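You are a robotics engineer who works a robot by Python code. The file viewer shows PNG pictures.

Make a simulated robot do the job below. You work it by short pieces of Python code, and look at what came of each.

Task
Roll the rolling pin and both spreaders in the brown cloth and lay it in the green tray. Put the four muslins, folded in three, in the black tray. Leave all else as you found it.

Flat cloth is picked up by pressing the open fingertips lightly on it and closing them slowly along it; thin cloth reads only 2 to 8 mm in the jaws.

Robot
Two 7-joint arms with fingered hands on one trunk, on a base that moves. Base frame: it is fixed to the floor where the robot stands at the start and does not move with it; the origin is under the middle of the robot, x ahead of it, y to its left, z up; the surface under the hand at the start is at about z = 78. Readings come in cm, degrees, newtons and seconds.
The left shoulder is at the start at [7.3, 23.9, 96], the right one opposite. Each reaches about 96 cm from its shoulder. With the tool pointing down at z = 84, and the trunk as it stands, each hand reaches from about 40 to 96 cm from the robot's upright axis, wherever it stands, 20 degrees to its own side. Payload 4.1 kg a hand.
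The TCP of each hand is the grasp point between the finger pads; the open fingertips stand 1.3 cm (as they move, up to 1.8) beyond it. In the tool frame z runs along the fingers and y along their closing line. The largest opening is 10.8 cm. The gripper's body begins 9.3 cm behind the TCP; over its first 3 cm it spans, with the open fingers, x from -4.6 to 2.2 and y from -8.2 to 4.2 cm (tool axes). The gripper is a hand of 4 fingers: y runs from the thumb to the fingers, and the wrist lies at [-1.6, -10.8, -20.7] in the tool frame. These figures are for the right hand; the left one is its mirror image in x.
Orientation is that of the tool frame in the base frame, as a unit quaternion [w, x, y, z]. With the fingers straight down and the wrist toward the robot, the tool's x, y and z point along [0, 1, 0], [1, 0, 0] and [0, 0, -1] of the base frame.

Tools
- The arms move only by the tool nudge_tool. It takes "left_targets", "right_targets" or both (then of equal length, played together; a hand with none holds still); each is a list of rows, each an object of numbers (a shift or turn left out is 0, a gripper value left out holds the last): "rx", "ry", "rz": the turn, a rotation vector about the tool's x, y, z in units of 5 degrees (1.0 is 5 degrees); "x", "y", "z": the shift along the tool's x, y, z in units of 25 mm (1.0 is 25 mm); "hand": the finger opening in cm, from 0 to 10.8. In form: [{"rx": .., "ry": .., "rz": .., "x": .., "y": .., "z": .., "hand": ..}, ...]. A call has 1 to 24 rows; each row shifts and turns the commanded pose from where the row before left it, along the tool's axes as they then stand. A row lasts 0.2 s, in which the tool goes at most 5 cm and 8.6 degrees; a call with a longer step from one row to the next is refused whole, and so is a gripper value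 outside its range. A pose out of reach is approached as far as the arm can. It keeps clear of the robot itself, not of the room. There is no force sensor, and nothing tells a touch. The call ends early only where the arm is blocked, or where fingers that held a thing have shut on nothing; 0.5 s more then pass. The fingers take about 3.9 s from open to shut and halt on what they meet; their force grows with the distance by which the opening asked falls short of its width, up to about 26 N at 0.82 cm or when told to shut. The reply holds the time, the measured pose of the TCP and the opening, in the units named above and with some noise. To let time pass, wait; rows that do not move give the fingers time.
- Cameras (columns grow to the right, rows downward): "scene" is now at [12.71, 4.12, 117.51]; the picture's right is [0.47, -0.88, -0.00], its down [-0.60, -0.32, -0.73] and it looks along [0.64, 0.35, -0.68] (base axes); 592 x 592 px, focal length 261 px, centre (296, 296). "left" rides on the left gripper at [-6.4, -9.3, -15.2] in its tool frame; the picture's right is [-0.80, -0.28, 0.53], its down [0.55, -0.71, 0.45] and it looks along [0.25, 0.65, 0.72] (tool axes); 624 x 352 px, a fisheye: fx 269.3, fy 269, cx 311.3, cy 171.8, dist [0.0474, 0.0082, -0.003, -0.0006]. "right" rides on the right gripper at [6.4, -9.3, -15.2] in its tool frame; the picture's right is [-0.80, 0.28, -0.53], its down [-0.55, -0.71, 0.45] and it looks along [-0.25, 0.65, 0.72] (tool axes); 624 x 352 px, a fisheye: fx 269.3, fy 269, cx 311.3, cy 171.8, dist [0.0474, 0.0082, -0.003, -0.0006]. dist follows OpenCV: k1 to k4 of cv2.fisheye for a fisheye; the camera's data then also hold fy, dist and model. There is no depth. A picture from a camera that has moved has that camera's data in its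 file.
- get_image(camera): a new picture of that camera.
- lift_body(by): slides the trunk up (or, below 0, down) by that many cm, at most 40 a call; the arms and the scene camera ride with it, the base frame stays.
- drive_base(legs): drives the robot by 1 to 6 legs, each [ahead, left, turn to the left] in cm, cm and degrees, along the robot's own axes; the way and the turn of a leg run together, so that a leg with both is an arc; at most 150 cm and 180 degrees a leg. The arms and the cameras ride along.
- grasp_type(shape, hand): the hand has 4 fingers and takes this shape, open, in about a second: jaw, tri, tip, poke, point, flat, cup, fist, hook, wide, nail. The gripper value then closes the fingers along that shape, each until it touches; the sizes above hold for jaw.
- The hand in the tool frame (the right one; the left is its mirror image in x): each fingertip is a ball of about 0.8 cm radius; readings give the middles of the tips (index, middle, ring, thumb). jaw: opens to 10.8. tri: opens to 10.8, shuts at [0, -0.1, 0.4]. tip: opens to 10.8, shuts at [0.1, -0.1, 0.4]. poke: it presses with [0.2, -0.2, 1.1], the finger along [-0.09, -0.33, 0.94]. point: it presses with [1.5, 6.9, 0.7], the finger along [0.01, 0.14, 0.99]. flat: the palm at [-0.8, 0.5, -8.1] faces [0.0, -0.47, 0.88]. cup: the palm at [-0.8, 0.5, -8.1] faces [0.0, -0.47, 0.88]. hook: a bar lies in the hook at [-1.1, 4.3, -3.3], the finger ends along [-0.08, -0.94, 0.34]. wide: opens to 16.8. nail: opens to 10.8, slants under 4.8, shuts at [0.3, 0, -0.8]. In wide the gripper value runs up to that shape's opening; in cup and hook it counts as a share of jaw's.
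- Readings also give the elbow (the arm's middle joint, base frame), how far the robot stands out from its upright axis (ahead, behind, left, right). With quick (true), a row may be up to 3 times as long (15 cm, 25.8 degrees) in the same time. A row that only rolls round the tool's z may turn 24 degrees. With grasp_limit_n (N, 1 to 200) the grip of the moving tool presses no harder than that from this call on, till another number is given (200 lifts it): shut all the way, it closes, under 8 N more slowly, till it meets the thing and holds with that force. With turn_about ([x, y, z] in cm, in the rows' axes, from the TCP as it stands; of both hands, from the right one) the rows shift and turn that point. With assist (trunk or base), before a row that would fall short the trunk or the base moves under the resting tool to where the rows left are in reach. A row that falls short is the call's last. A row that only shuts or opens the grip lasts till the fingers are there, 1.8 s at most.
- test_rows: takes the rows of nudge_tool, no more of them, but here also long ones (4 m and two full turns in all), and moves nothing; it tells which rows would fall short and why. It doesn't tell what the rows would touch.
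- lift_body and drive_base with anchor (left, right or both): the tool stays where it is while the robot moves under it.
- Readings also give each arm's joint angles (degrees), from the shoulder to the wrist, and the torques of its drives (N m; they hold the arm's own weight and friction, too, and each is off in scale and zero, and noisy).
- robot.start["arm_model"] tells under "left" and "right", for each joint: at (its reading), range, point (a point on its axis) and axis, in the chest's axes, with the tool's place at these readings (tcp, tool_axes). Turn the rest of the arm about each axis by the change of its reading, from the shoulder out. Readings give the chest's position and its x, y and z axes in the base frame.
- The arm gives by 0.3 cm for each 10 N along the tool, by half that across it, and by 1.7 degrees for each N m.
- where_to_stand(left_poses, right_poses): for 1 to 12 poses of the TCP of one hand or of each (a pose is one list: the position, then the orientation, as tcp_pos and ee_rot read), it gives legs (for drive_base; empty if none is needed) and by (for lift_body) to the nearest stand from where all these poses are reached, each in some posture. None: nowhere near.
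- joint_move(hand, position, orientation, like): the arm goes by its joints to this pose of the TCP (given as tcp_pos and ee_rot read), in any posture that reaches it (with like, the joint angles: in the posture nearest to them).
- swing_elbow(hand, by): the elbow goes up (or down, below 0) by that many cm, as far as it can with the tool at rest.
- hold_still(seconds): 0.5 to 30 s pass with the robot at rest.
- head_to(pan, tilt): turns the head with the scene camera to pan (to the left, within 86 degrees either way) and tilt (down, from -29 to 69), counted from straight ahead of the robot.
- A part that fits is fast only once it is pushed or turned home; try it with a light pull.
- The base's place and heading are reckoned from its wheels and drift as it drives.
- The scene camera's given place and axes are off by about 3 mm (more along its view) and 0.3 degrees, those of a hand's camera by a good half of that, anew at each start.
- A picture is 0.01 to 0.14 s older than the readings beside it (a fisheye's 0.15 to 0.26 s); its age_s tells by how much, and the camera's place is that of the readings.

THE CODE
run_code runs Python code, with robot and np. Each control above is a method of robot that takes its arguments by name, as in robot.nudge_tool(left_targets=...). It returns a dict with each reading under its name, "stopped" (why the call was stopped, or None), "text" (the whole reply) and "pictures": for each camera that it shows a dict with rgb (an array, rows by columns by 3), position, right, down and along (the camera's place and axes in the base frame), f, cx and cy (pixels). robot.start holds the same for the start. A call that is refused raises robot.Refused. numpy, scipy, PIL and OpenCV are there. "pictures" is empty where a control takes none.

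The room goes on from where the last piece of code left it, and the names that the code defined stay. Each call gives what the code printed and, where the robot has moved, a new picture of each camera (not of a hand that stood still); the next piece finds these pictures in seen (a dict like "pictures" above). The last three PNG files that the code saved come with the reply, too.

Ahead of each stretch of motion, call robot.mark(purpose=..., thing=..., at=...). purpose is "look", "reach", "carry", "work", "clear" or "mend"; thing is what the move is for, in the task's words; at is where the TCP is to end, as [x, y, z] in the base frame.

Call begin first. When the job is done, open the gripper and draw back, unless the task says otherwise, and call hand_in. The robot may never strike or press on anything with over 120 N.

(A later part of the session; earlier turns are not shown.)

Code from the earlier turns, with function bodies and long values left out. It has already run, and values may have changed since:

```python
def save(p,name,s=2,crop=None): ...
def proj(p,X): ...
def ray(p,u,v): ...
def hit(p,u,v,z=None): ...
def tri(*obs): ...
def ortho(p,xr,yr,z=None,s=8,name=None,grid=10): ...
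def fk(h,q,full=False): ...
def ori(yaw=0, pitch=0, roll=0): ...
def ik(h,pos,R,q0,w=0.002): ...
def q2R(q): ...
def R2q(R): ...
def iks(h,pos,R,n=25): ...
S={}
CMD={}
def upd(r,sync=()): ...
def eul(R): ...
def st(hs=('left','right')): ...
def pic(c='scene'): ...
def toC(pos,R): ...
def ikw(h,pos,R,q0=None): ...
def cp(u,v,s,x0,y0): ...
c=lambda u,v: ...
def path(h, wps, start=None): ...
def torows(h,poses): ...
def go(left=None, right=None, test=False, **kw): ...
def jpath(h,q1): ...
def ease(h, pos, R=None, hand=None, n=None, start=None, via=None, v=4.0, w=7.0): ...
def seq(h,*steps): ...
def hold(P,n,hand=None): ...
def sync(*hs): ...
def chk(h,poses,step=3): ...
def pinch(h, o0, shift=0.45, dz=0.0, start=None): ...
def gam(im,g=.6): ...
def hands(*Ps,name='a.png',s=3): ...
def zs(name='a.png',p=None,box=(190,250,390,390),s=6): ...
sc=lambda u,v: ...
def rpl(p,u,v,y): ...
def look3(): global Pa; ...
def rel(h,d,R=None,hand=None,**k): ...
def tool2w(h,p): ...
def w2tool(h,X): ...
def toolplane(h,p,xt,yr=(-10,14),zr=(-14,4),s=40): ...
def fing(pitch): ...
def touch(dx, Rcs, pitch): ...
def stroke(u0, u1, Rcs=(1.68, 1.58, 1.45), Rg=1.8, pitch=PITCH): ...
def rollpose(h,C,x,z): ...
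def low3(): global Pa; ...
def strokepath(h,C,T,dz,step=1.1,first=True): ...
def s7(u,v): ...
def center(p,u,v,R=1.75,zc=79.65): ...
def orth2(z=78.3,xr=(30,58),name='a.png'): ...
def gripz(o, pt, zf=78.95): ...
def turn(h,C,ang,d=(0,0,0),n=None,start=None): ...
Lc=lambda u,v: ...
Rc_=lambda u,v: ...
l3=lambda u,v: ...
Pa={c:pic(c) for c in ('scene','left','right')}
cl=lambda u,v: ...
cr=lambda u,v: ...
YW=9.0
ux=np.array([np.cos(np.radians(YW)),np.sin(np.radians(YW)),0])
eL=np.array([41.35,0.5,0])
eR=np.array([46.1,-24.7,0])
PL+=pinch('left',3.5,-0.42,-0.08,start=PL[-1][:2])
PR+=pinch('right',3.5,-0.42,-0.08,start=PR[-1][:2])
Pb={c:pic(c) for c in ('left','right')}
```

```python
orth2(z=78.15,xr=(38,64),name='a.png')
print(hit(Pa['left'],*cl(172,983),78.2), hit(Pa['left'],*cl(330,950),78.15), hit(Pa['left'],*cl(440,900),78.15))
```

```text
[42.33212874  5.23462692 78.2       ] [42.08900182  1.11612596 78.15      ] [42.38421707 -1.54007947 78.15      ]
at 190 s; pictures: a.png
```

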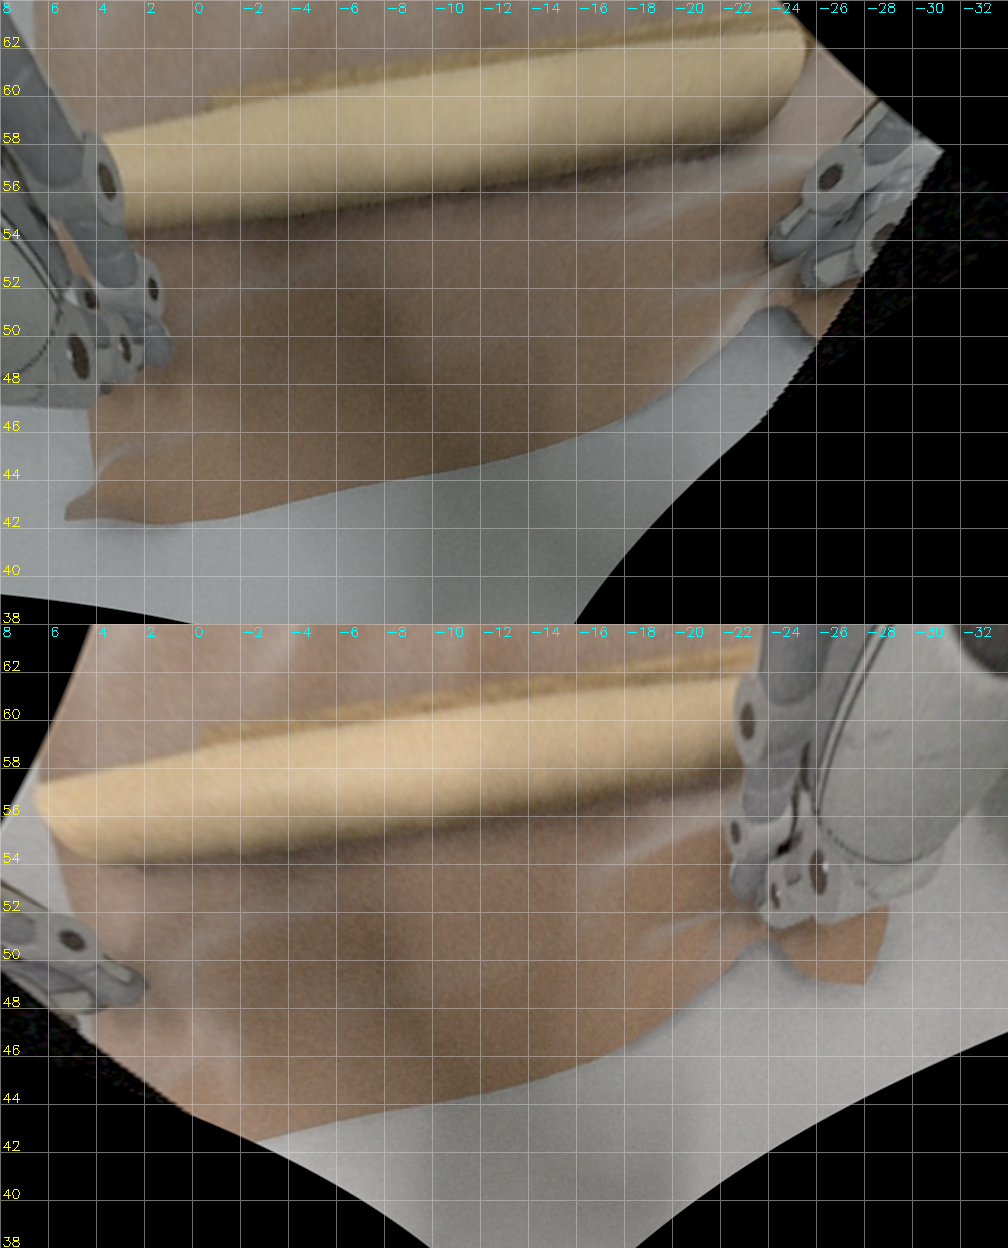

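```python
robot.mark(purpose='mend',thing='brown cloth',at=[46,0.6,79.1])
eL=np.array([42.1,0.0,0])
PL=hold(seq('left',dict(pos=eL+3.9*ux+[0,0,81],R=ori(9,0.5,0),hand=4,n=1)),0)
PL+=ease('left',eL+3.9*ux+[0,0,79.08],n=3,start=PL[-1][:2])
go(PL); st(['left']); print(S['left_fingertips']); Pc={c:pic(c) for c in ('left','right')}
go(pinch('left',4,-0.3,-0.1)); st(['left']); print(S['left_fingertips'])
Pb={c:pic(c) for c in ('left','right')}
hands(Pc,Pb)
```

```text
t 190.8 base [-11.29, -11.86, -3.1] chest [-10.74, -11.89, 121.94]
left [45.99, 0.57, 79.29] [ 8.8  1.  -0.2] open 4.28 err [ 0.04 -0.04  0.21] q [14.0, 16.0, -36.0, 113.0, -9.0, -91.0, 52.0] elb [9.9, 19.4, 86.4]
[[-0.97, 2.76, 0.35], [0.96, 2.81, 0.44], [2.8, 2.84, 0.1], [0.28, -2.98, 0.15]]
t 193.6 base [-11.29, -11.86, -3.1] chest [-10.76, -11.9, 121.94]
left [47.14, 0.81, 79.28] [ 8.8  0.8 -0.2] open 0.36 err [0.   0.01 0.3 ] q [15.0, 16.0, -35.0, 112.0, -8.0, -90.0, 52.0] elb [10.7, 19.3, 86.7]
[[-0.42, 0.77, 0.32], [1.04, 0.3, 0.07], [2.74, 0.27, 0.01], [-0.28, -0.14, -0.07]]
at 194 s; pictures: scene, left, a.png
```

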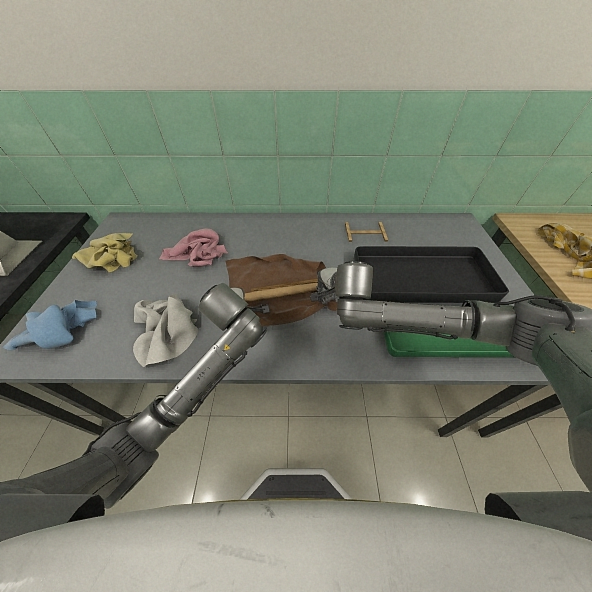

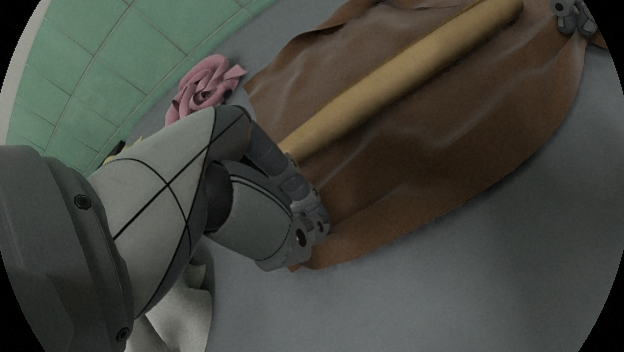

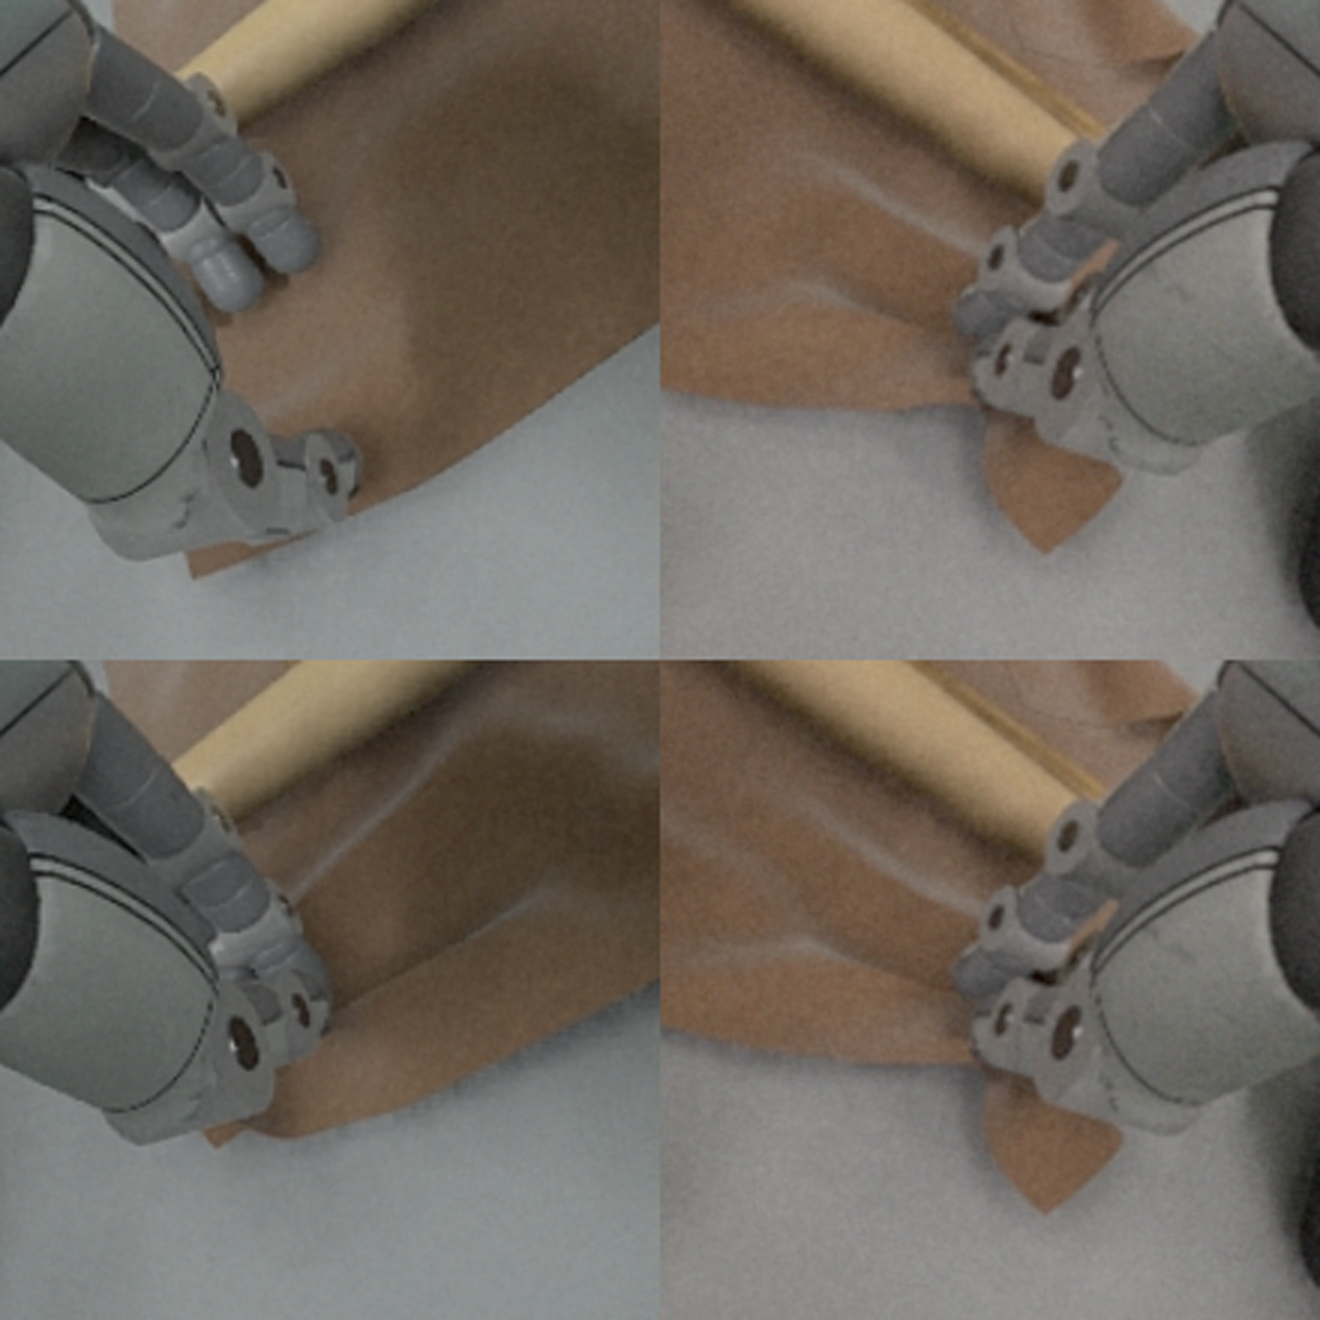

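```python
robot.mark(purpose='work',thing='brown cloth',at=[59,-10,82])
go(seq('left',rel('left',0.3*ux+[0,0,2.0],n=3)))
st(); print(S['left_fingertips'],S['right_fingertips']); look3(); hands(Pb,Pa)
```

```text
STOPPED: stopped in row 3 (left hand): the held thing left the tool; the commanded pose is now the measured one
STOPPED stopped in row 3 (left hand): the held thing left the tool; the commanded pose is now the measured one
t 195.0 base [-11.3, -11.86, -3.1] chest [-10.67, -11.89, 121.94]
left [47.41, 0.81, 81.0] [8.8 0.6 0. ] open 0.0 err [0. 0. 0.] q [17.0, 16.0, -34.0, 113.0, -7.0, -93.0, 51.0] elb [11.6, 19.0, 87.0]
right [51.62, -23.93, 80.91] [ 9.1  2.5 -0.1] open 0.0 err [-0.01 -0.02  0.02] q [49.0, 42.0, -75.0, 108.0, 19.0, -66.0, 76.0] elb [23.1, -56.7, 104.5]
[[-0.91, 0.69, 0.57], [0.99, -0.01, 0.08], [2.76, 0.33, 0.0], [-0.37, 0.03, -0.03]] [[1.0, 0.57, 0.46], [-1.21, -0.1, 0.27], [-2.84, -0.02, 0.1], [0.06, -0.62, 0.23]]
at 195 s; pictures: scene, left, b.png, c.png, a.png
```

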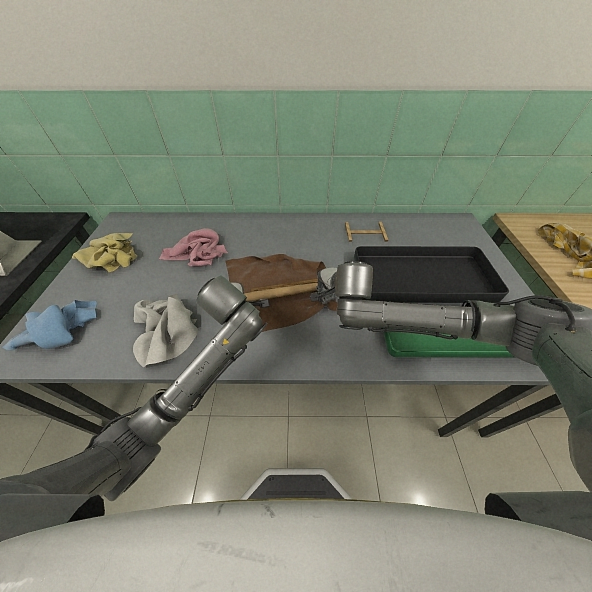

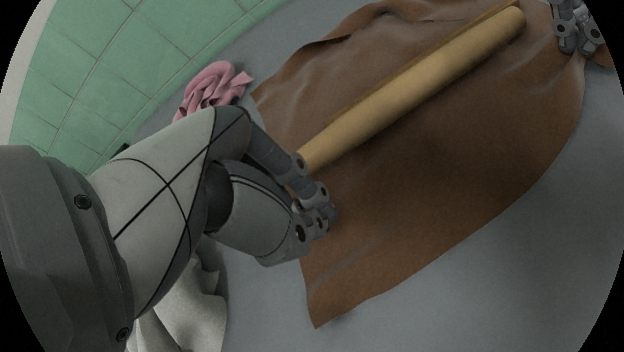

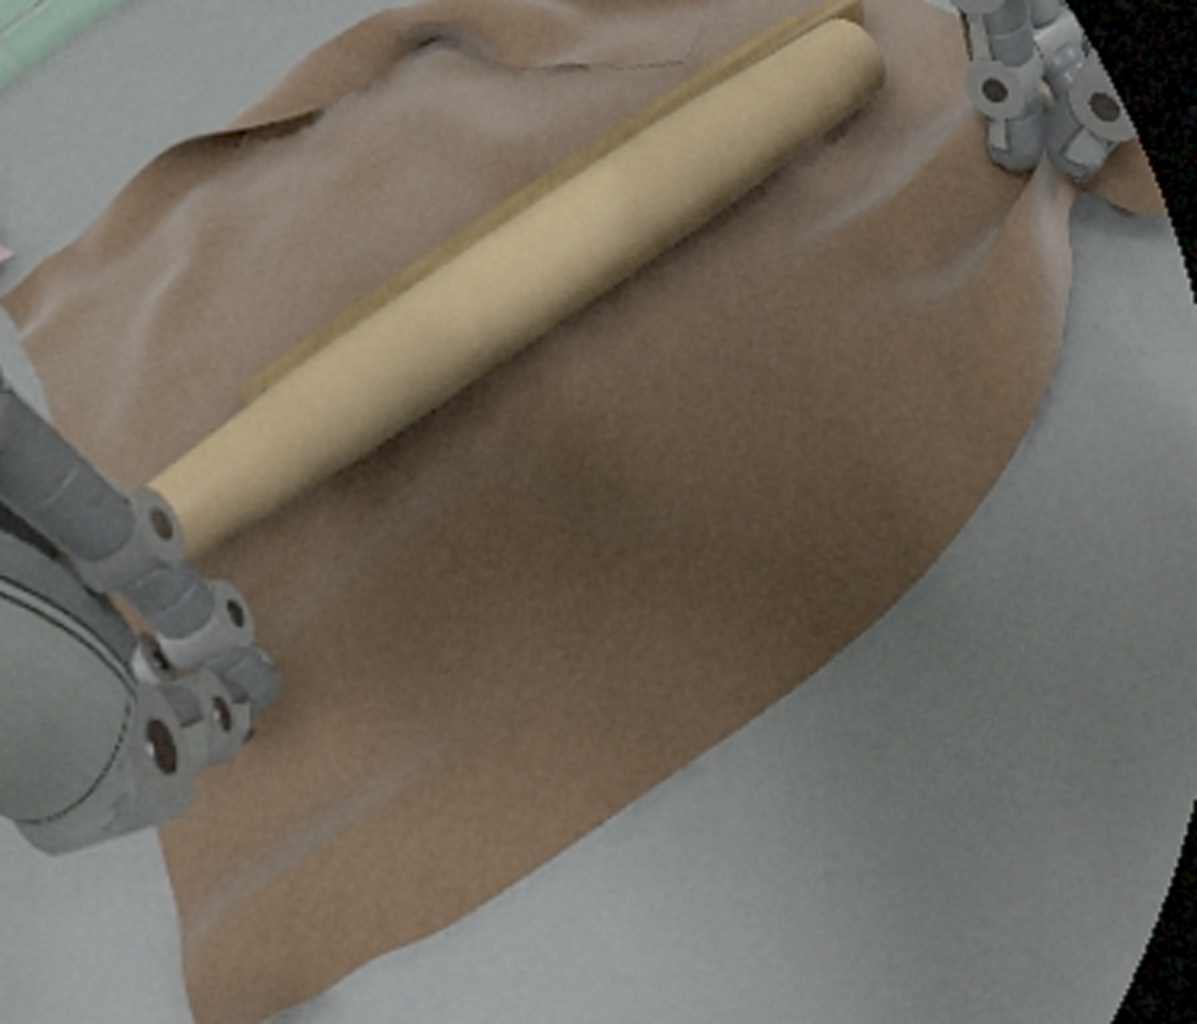

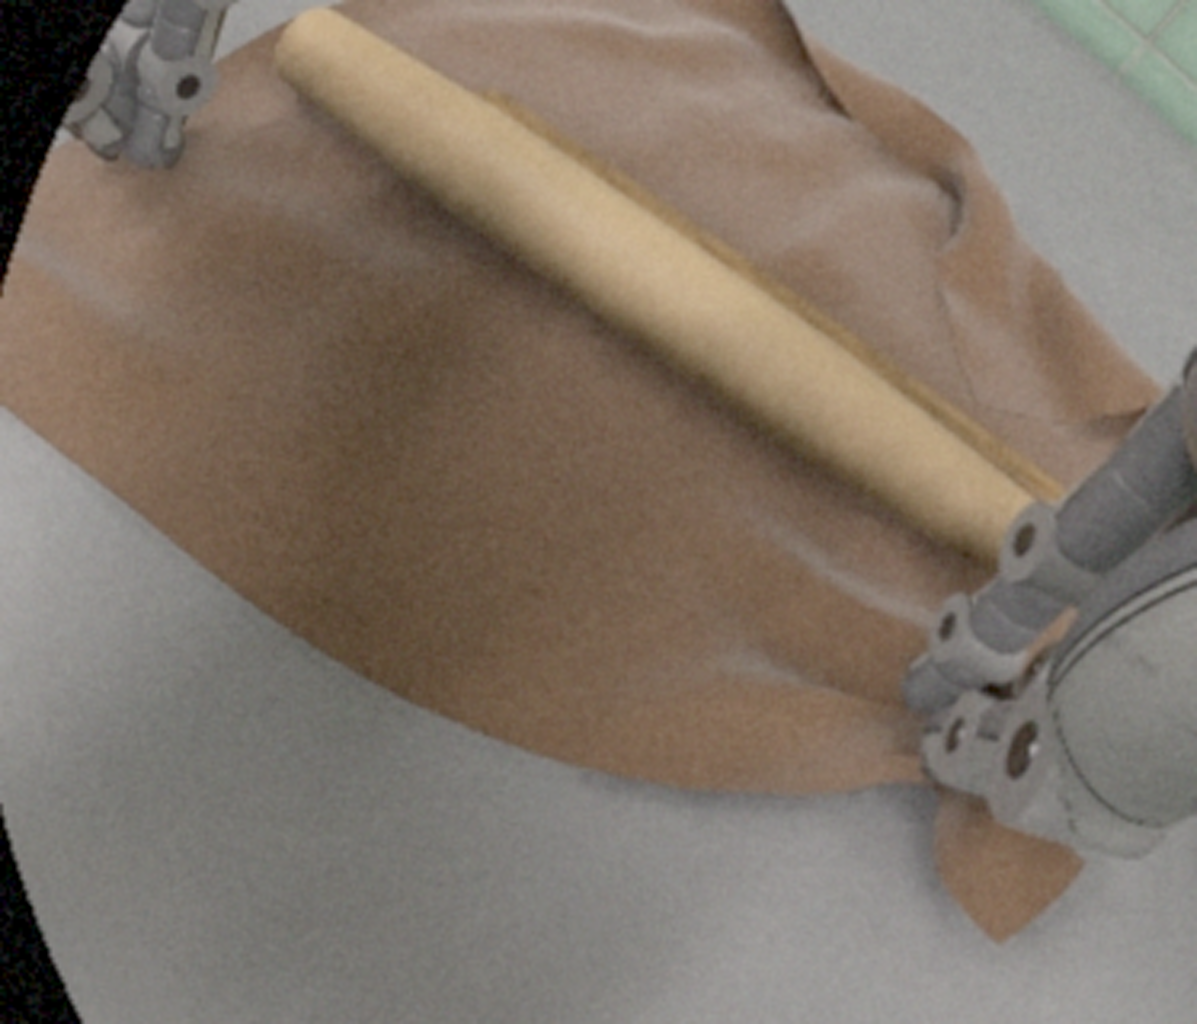

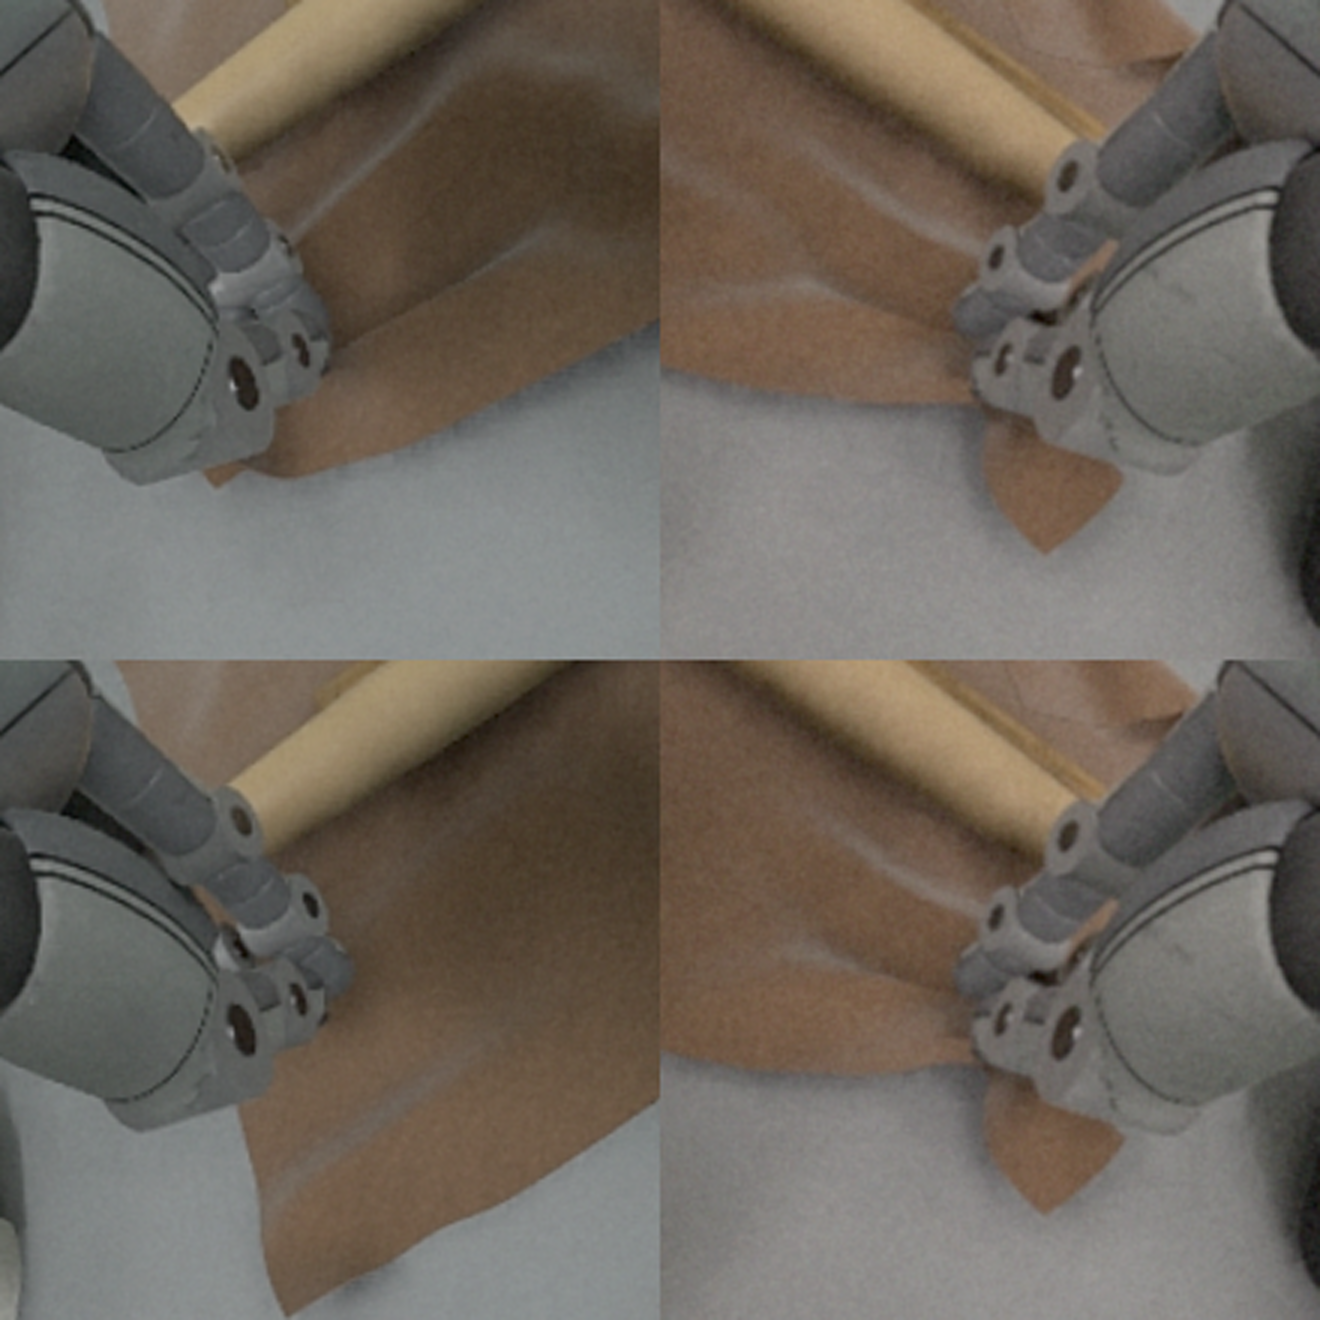

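```python
A=[gam(P['right']['rgb'][0:110,0:130],.7) for P in (Pc,Pb)]
B=[gam(P['left']['rgb'][180:290,260:390],.6) for P in (Pc,Pb)]
save(np.vstack([np.hstack(A),np.hstack(B)]),'a.png',5.5)
save(gam(Pa['left']['rgb'][0:110,510:624],.7),'b.png',8)
```

```text
at 195 s; pictures: a.png, b.png
```

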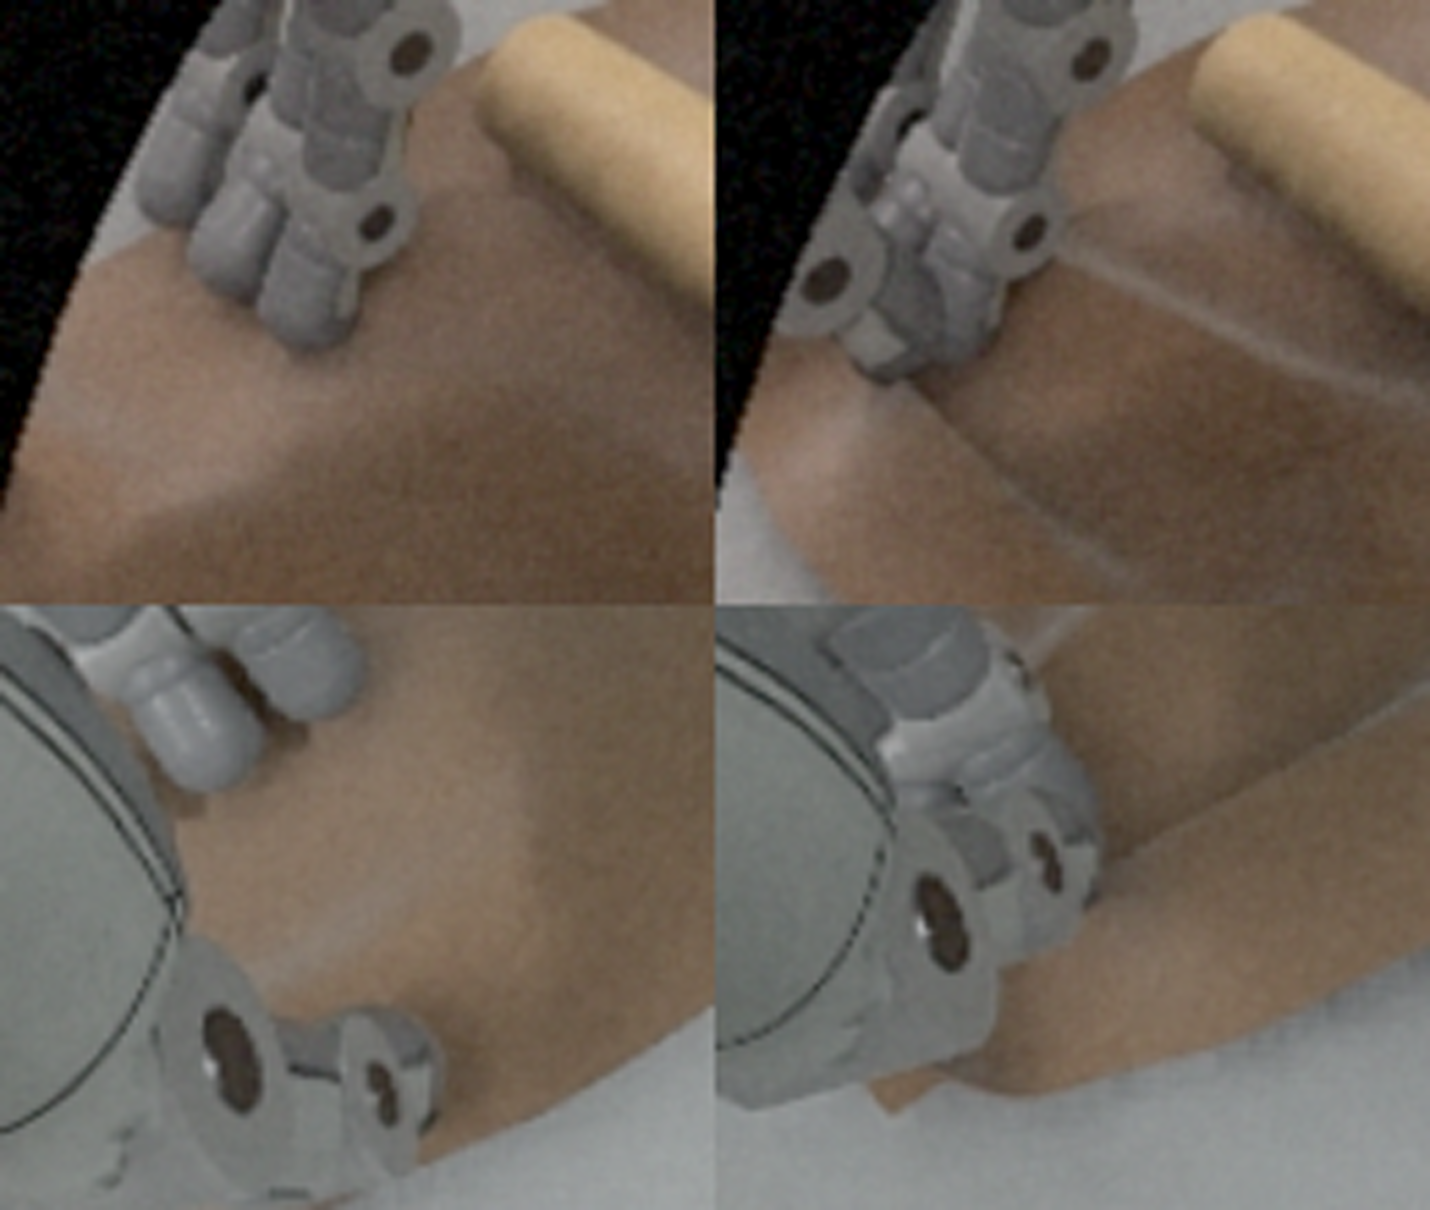

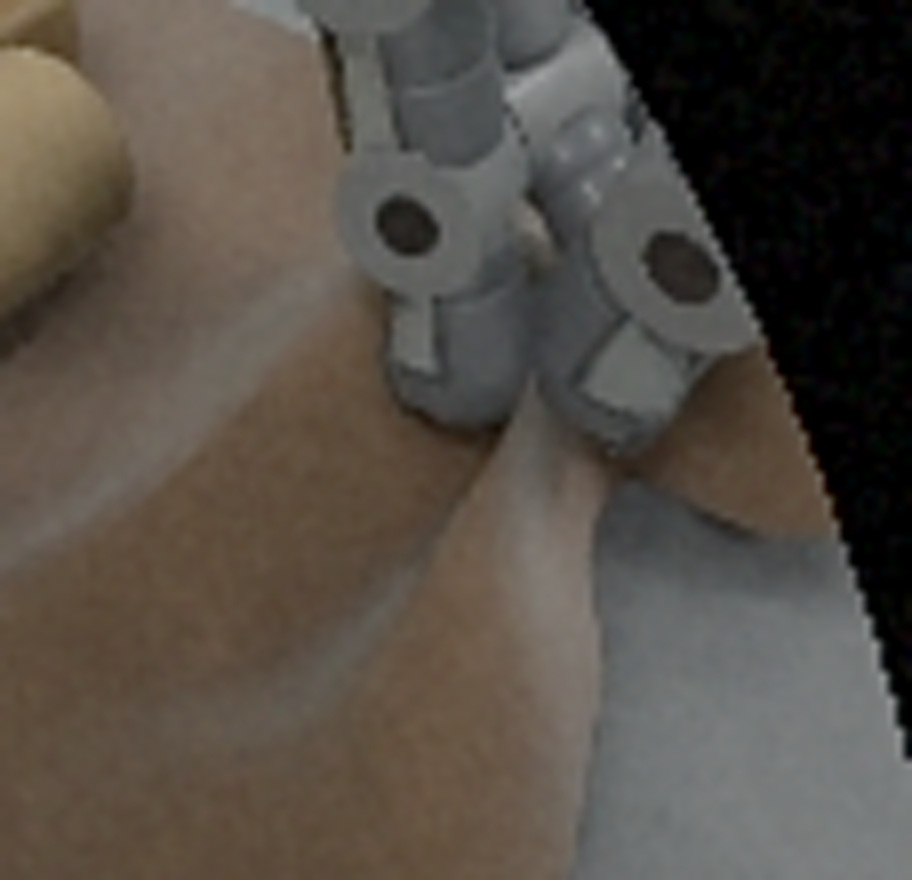

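```python
L=Pa['left']
E=np.array([hit(L,u,v,78.15) for u,v in ((316,329),(345,312),(385,292))]); print(E.round(1))
xe=np.interp(-0.3,E[::-1,1],E[::-1,0]); print(xe)
def pinch2(P0,yaw,o0,o1,shift,z,p0=-0.8,roll=0,oref=None,step=0.45):
    # closes from o0 to o1 with the tips kept level on the table; P0 = TCP xy at opening oref
    oref=oref or o0; u=np.array([np.cos(np.radians(yaw)),np.sin(np.radians(yaw)),0]); out=[]
    n=int(np.ceil((o0-o1)/step))
    for i in range(1,n+1):
        o=o0+(o1-o0)*i/n
        pit=p0-np.degrees(0.045*max(0,4.5-o)/(o+1.6))
        out.append((np.array([P0[0],P0[1],z])-u*shift*(oref-o),ori(yaw,pit,roll),o if o>1.3 else 0))
    return out
robot.mark(purpose='mend',thing='brown cloth',at=[46,0.4,79.1])
P0=np.array([xe,-0.3,0])+4.0*ux
PL=seq('left',dict(pos=P0+[0,0,81],R=ori(9,-0.8,0),hand=4.5,n=1),dict(pos=P0+[0,0,79.0],n=3))
go(PL); st(['left']); print(S['left_fingertips']); Pc={c:pic(c) for c in ('left','right')}
go(pinch2(P0,9,4.5,2.0,-0.4,79.0)); st(['left']); print(S['left_fingertips'])
Pb={c:pic(c) for c in ('left','right')}
A=[gam(P['right']['rgb'][0:110,0:130],.7) for P in (Pc,Pb)]
B=[gam(P['left']['rgb'][180:290,260:390],.6) for P in (Pc,Pb)]
save(np.vstack([np.hstack(A),np.hstack(B)]),'a.png',5.5)
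```

```text
[[40.9  3.9 78.2]
 [41.7  1.4 78.2]
 [42.2 -1.8 78.2]]
41.95434985335755
t 196.3 base [-11.29, -11.86, -3.1] chest [-10.77, -11.92, 121.94]
left [45.93, 0.27, 79.36] [ 8.8 -0.3 -0.2] open 4.45 err [ 0.02 -0.06  0.36] q [15.0, 15.0, -35.0, 113.0, -8.0, -92.0, 51.0] elb [10.2, 18.8, 86.4]
[[-0.92, 3.09, 0.48], [0.94, 2.9, 0.35], [2.75, 3.1, 0.03], [0.36, -3.18, 0.33]]
t 198.1 base [-11.3, -11.86, -3.1] chest [-10.78, -11.9, 121.94]
left [46.89, 0.43, 79.43] [ 9.  -2.3 -0.1] open 1.92 err [-0.   -0.05  0.43] q [16.0, 15.0, -34.0, 111.0, -5.0, -93.0, 50.0] elb [11.4, 18.4, 86.8]
[[-0.86, 1.67, 0.52], [0.92, 1.67, 0.46], [2.73, 1.78, 0.05], [0.11, -1.95, 0.29]]
at 198 s; pictures: scene, left, a.png
```

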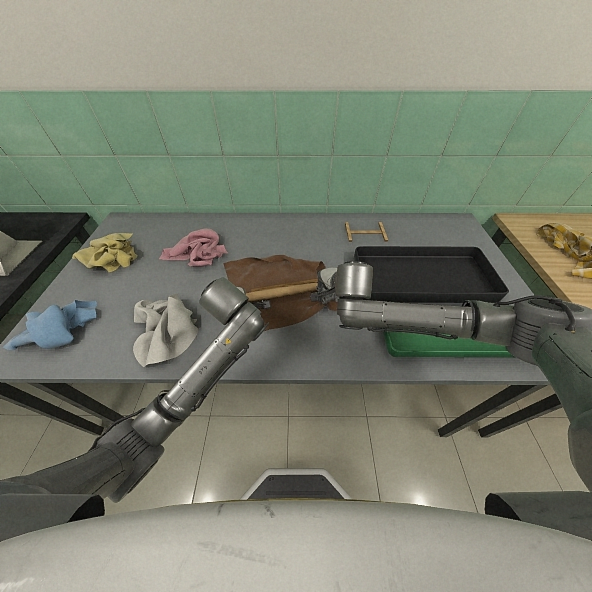

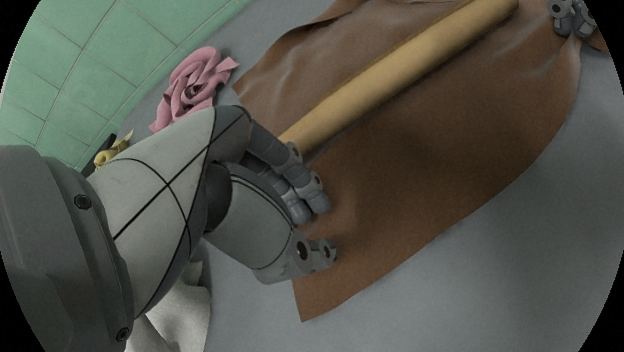

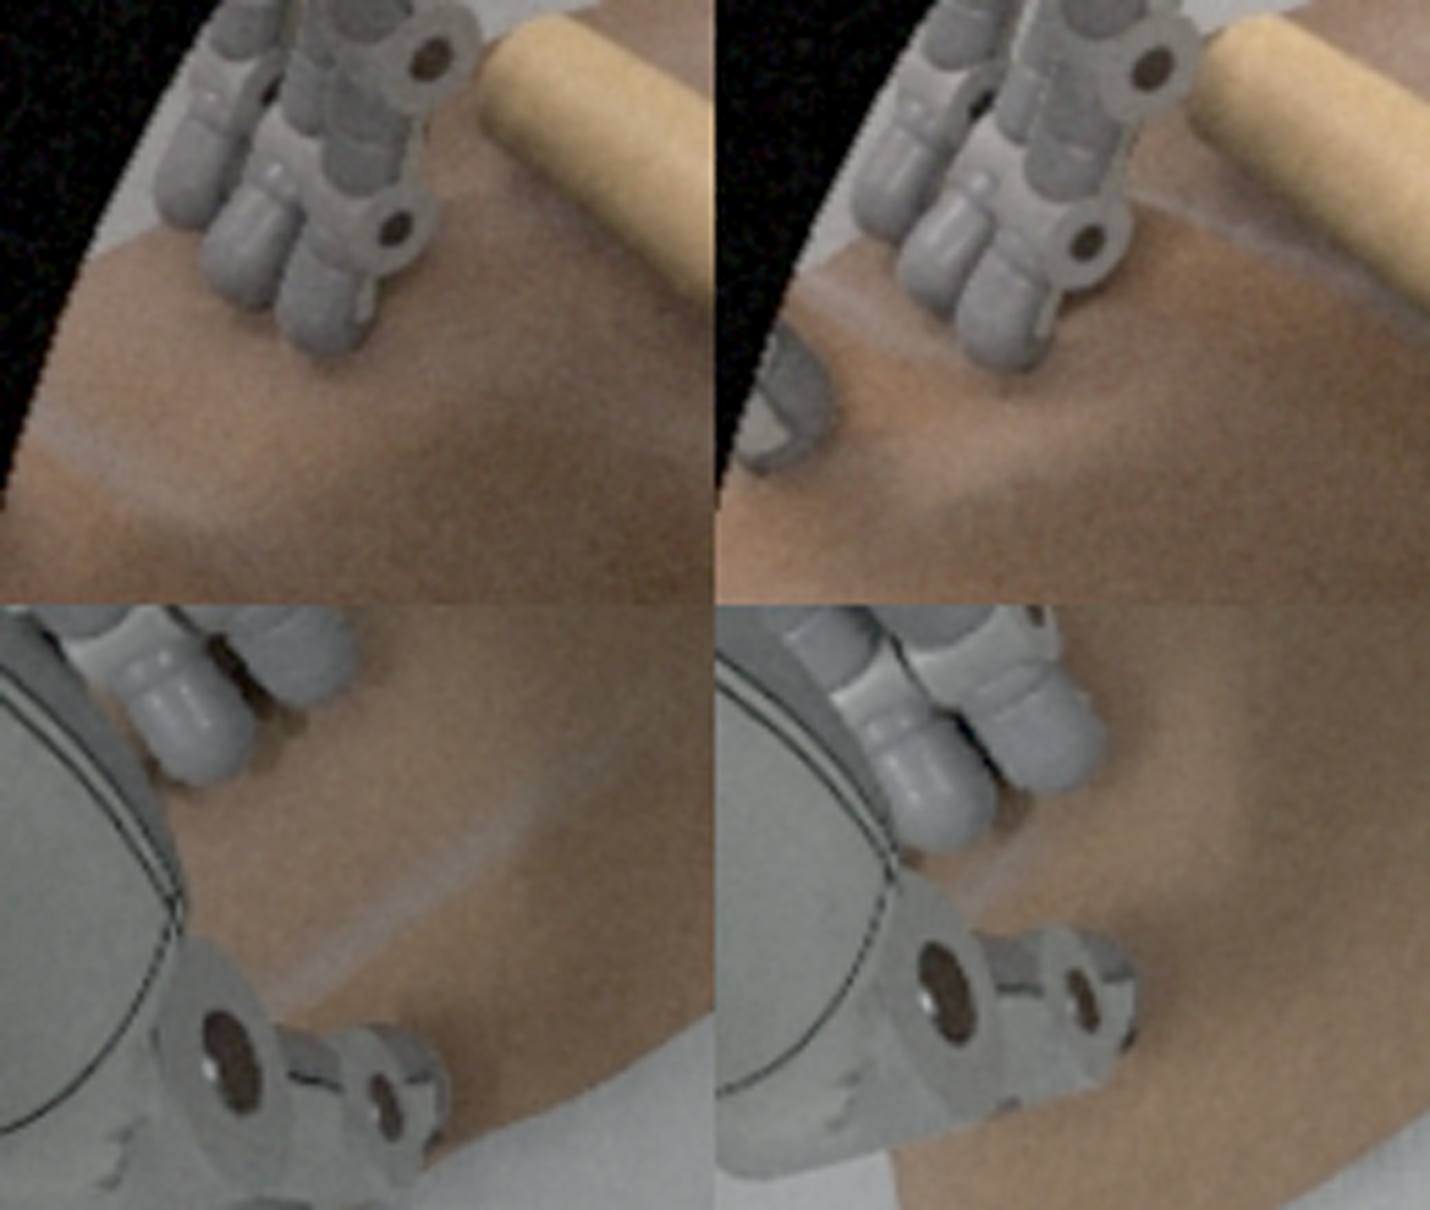

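```python
c0=np.array([41.0,4.0,0]); yw=-33; u=np.array([np.cos(np.radians(yw)),np.sin(np.radians(yw)),0])
PL=seq('left',rel('left',(0,0,1.6),n=1),dict(pos=c0+5.0*u+[0,0,81],R=ori(yw,0.5,0),hand=4.5,n=7))
go(PL); st(['left']); look3(); orth2(z=78.15,xr=(38,64),name='a.png')
```

```text
t 200.2 base [-11.3, -11.86, -3.1] chest [-10.67, -11.85, 121.94]
left [45.25, 1.32, 80.99] [-33.2   0.7   0. ] open 4.35 err [ 0.06  0.04 -0.01] q [16.0, 32.0, -33.0, 121.0, 25.0, -76.0, 20.0] elb [11.4, 28.9, 90.6]
at 200 s; pictures: scene, left, b.png, c.png, a.png
```

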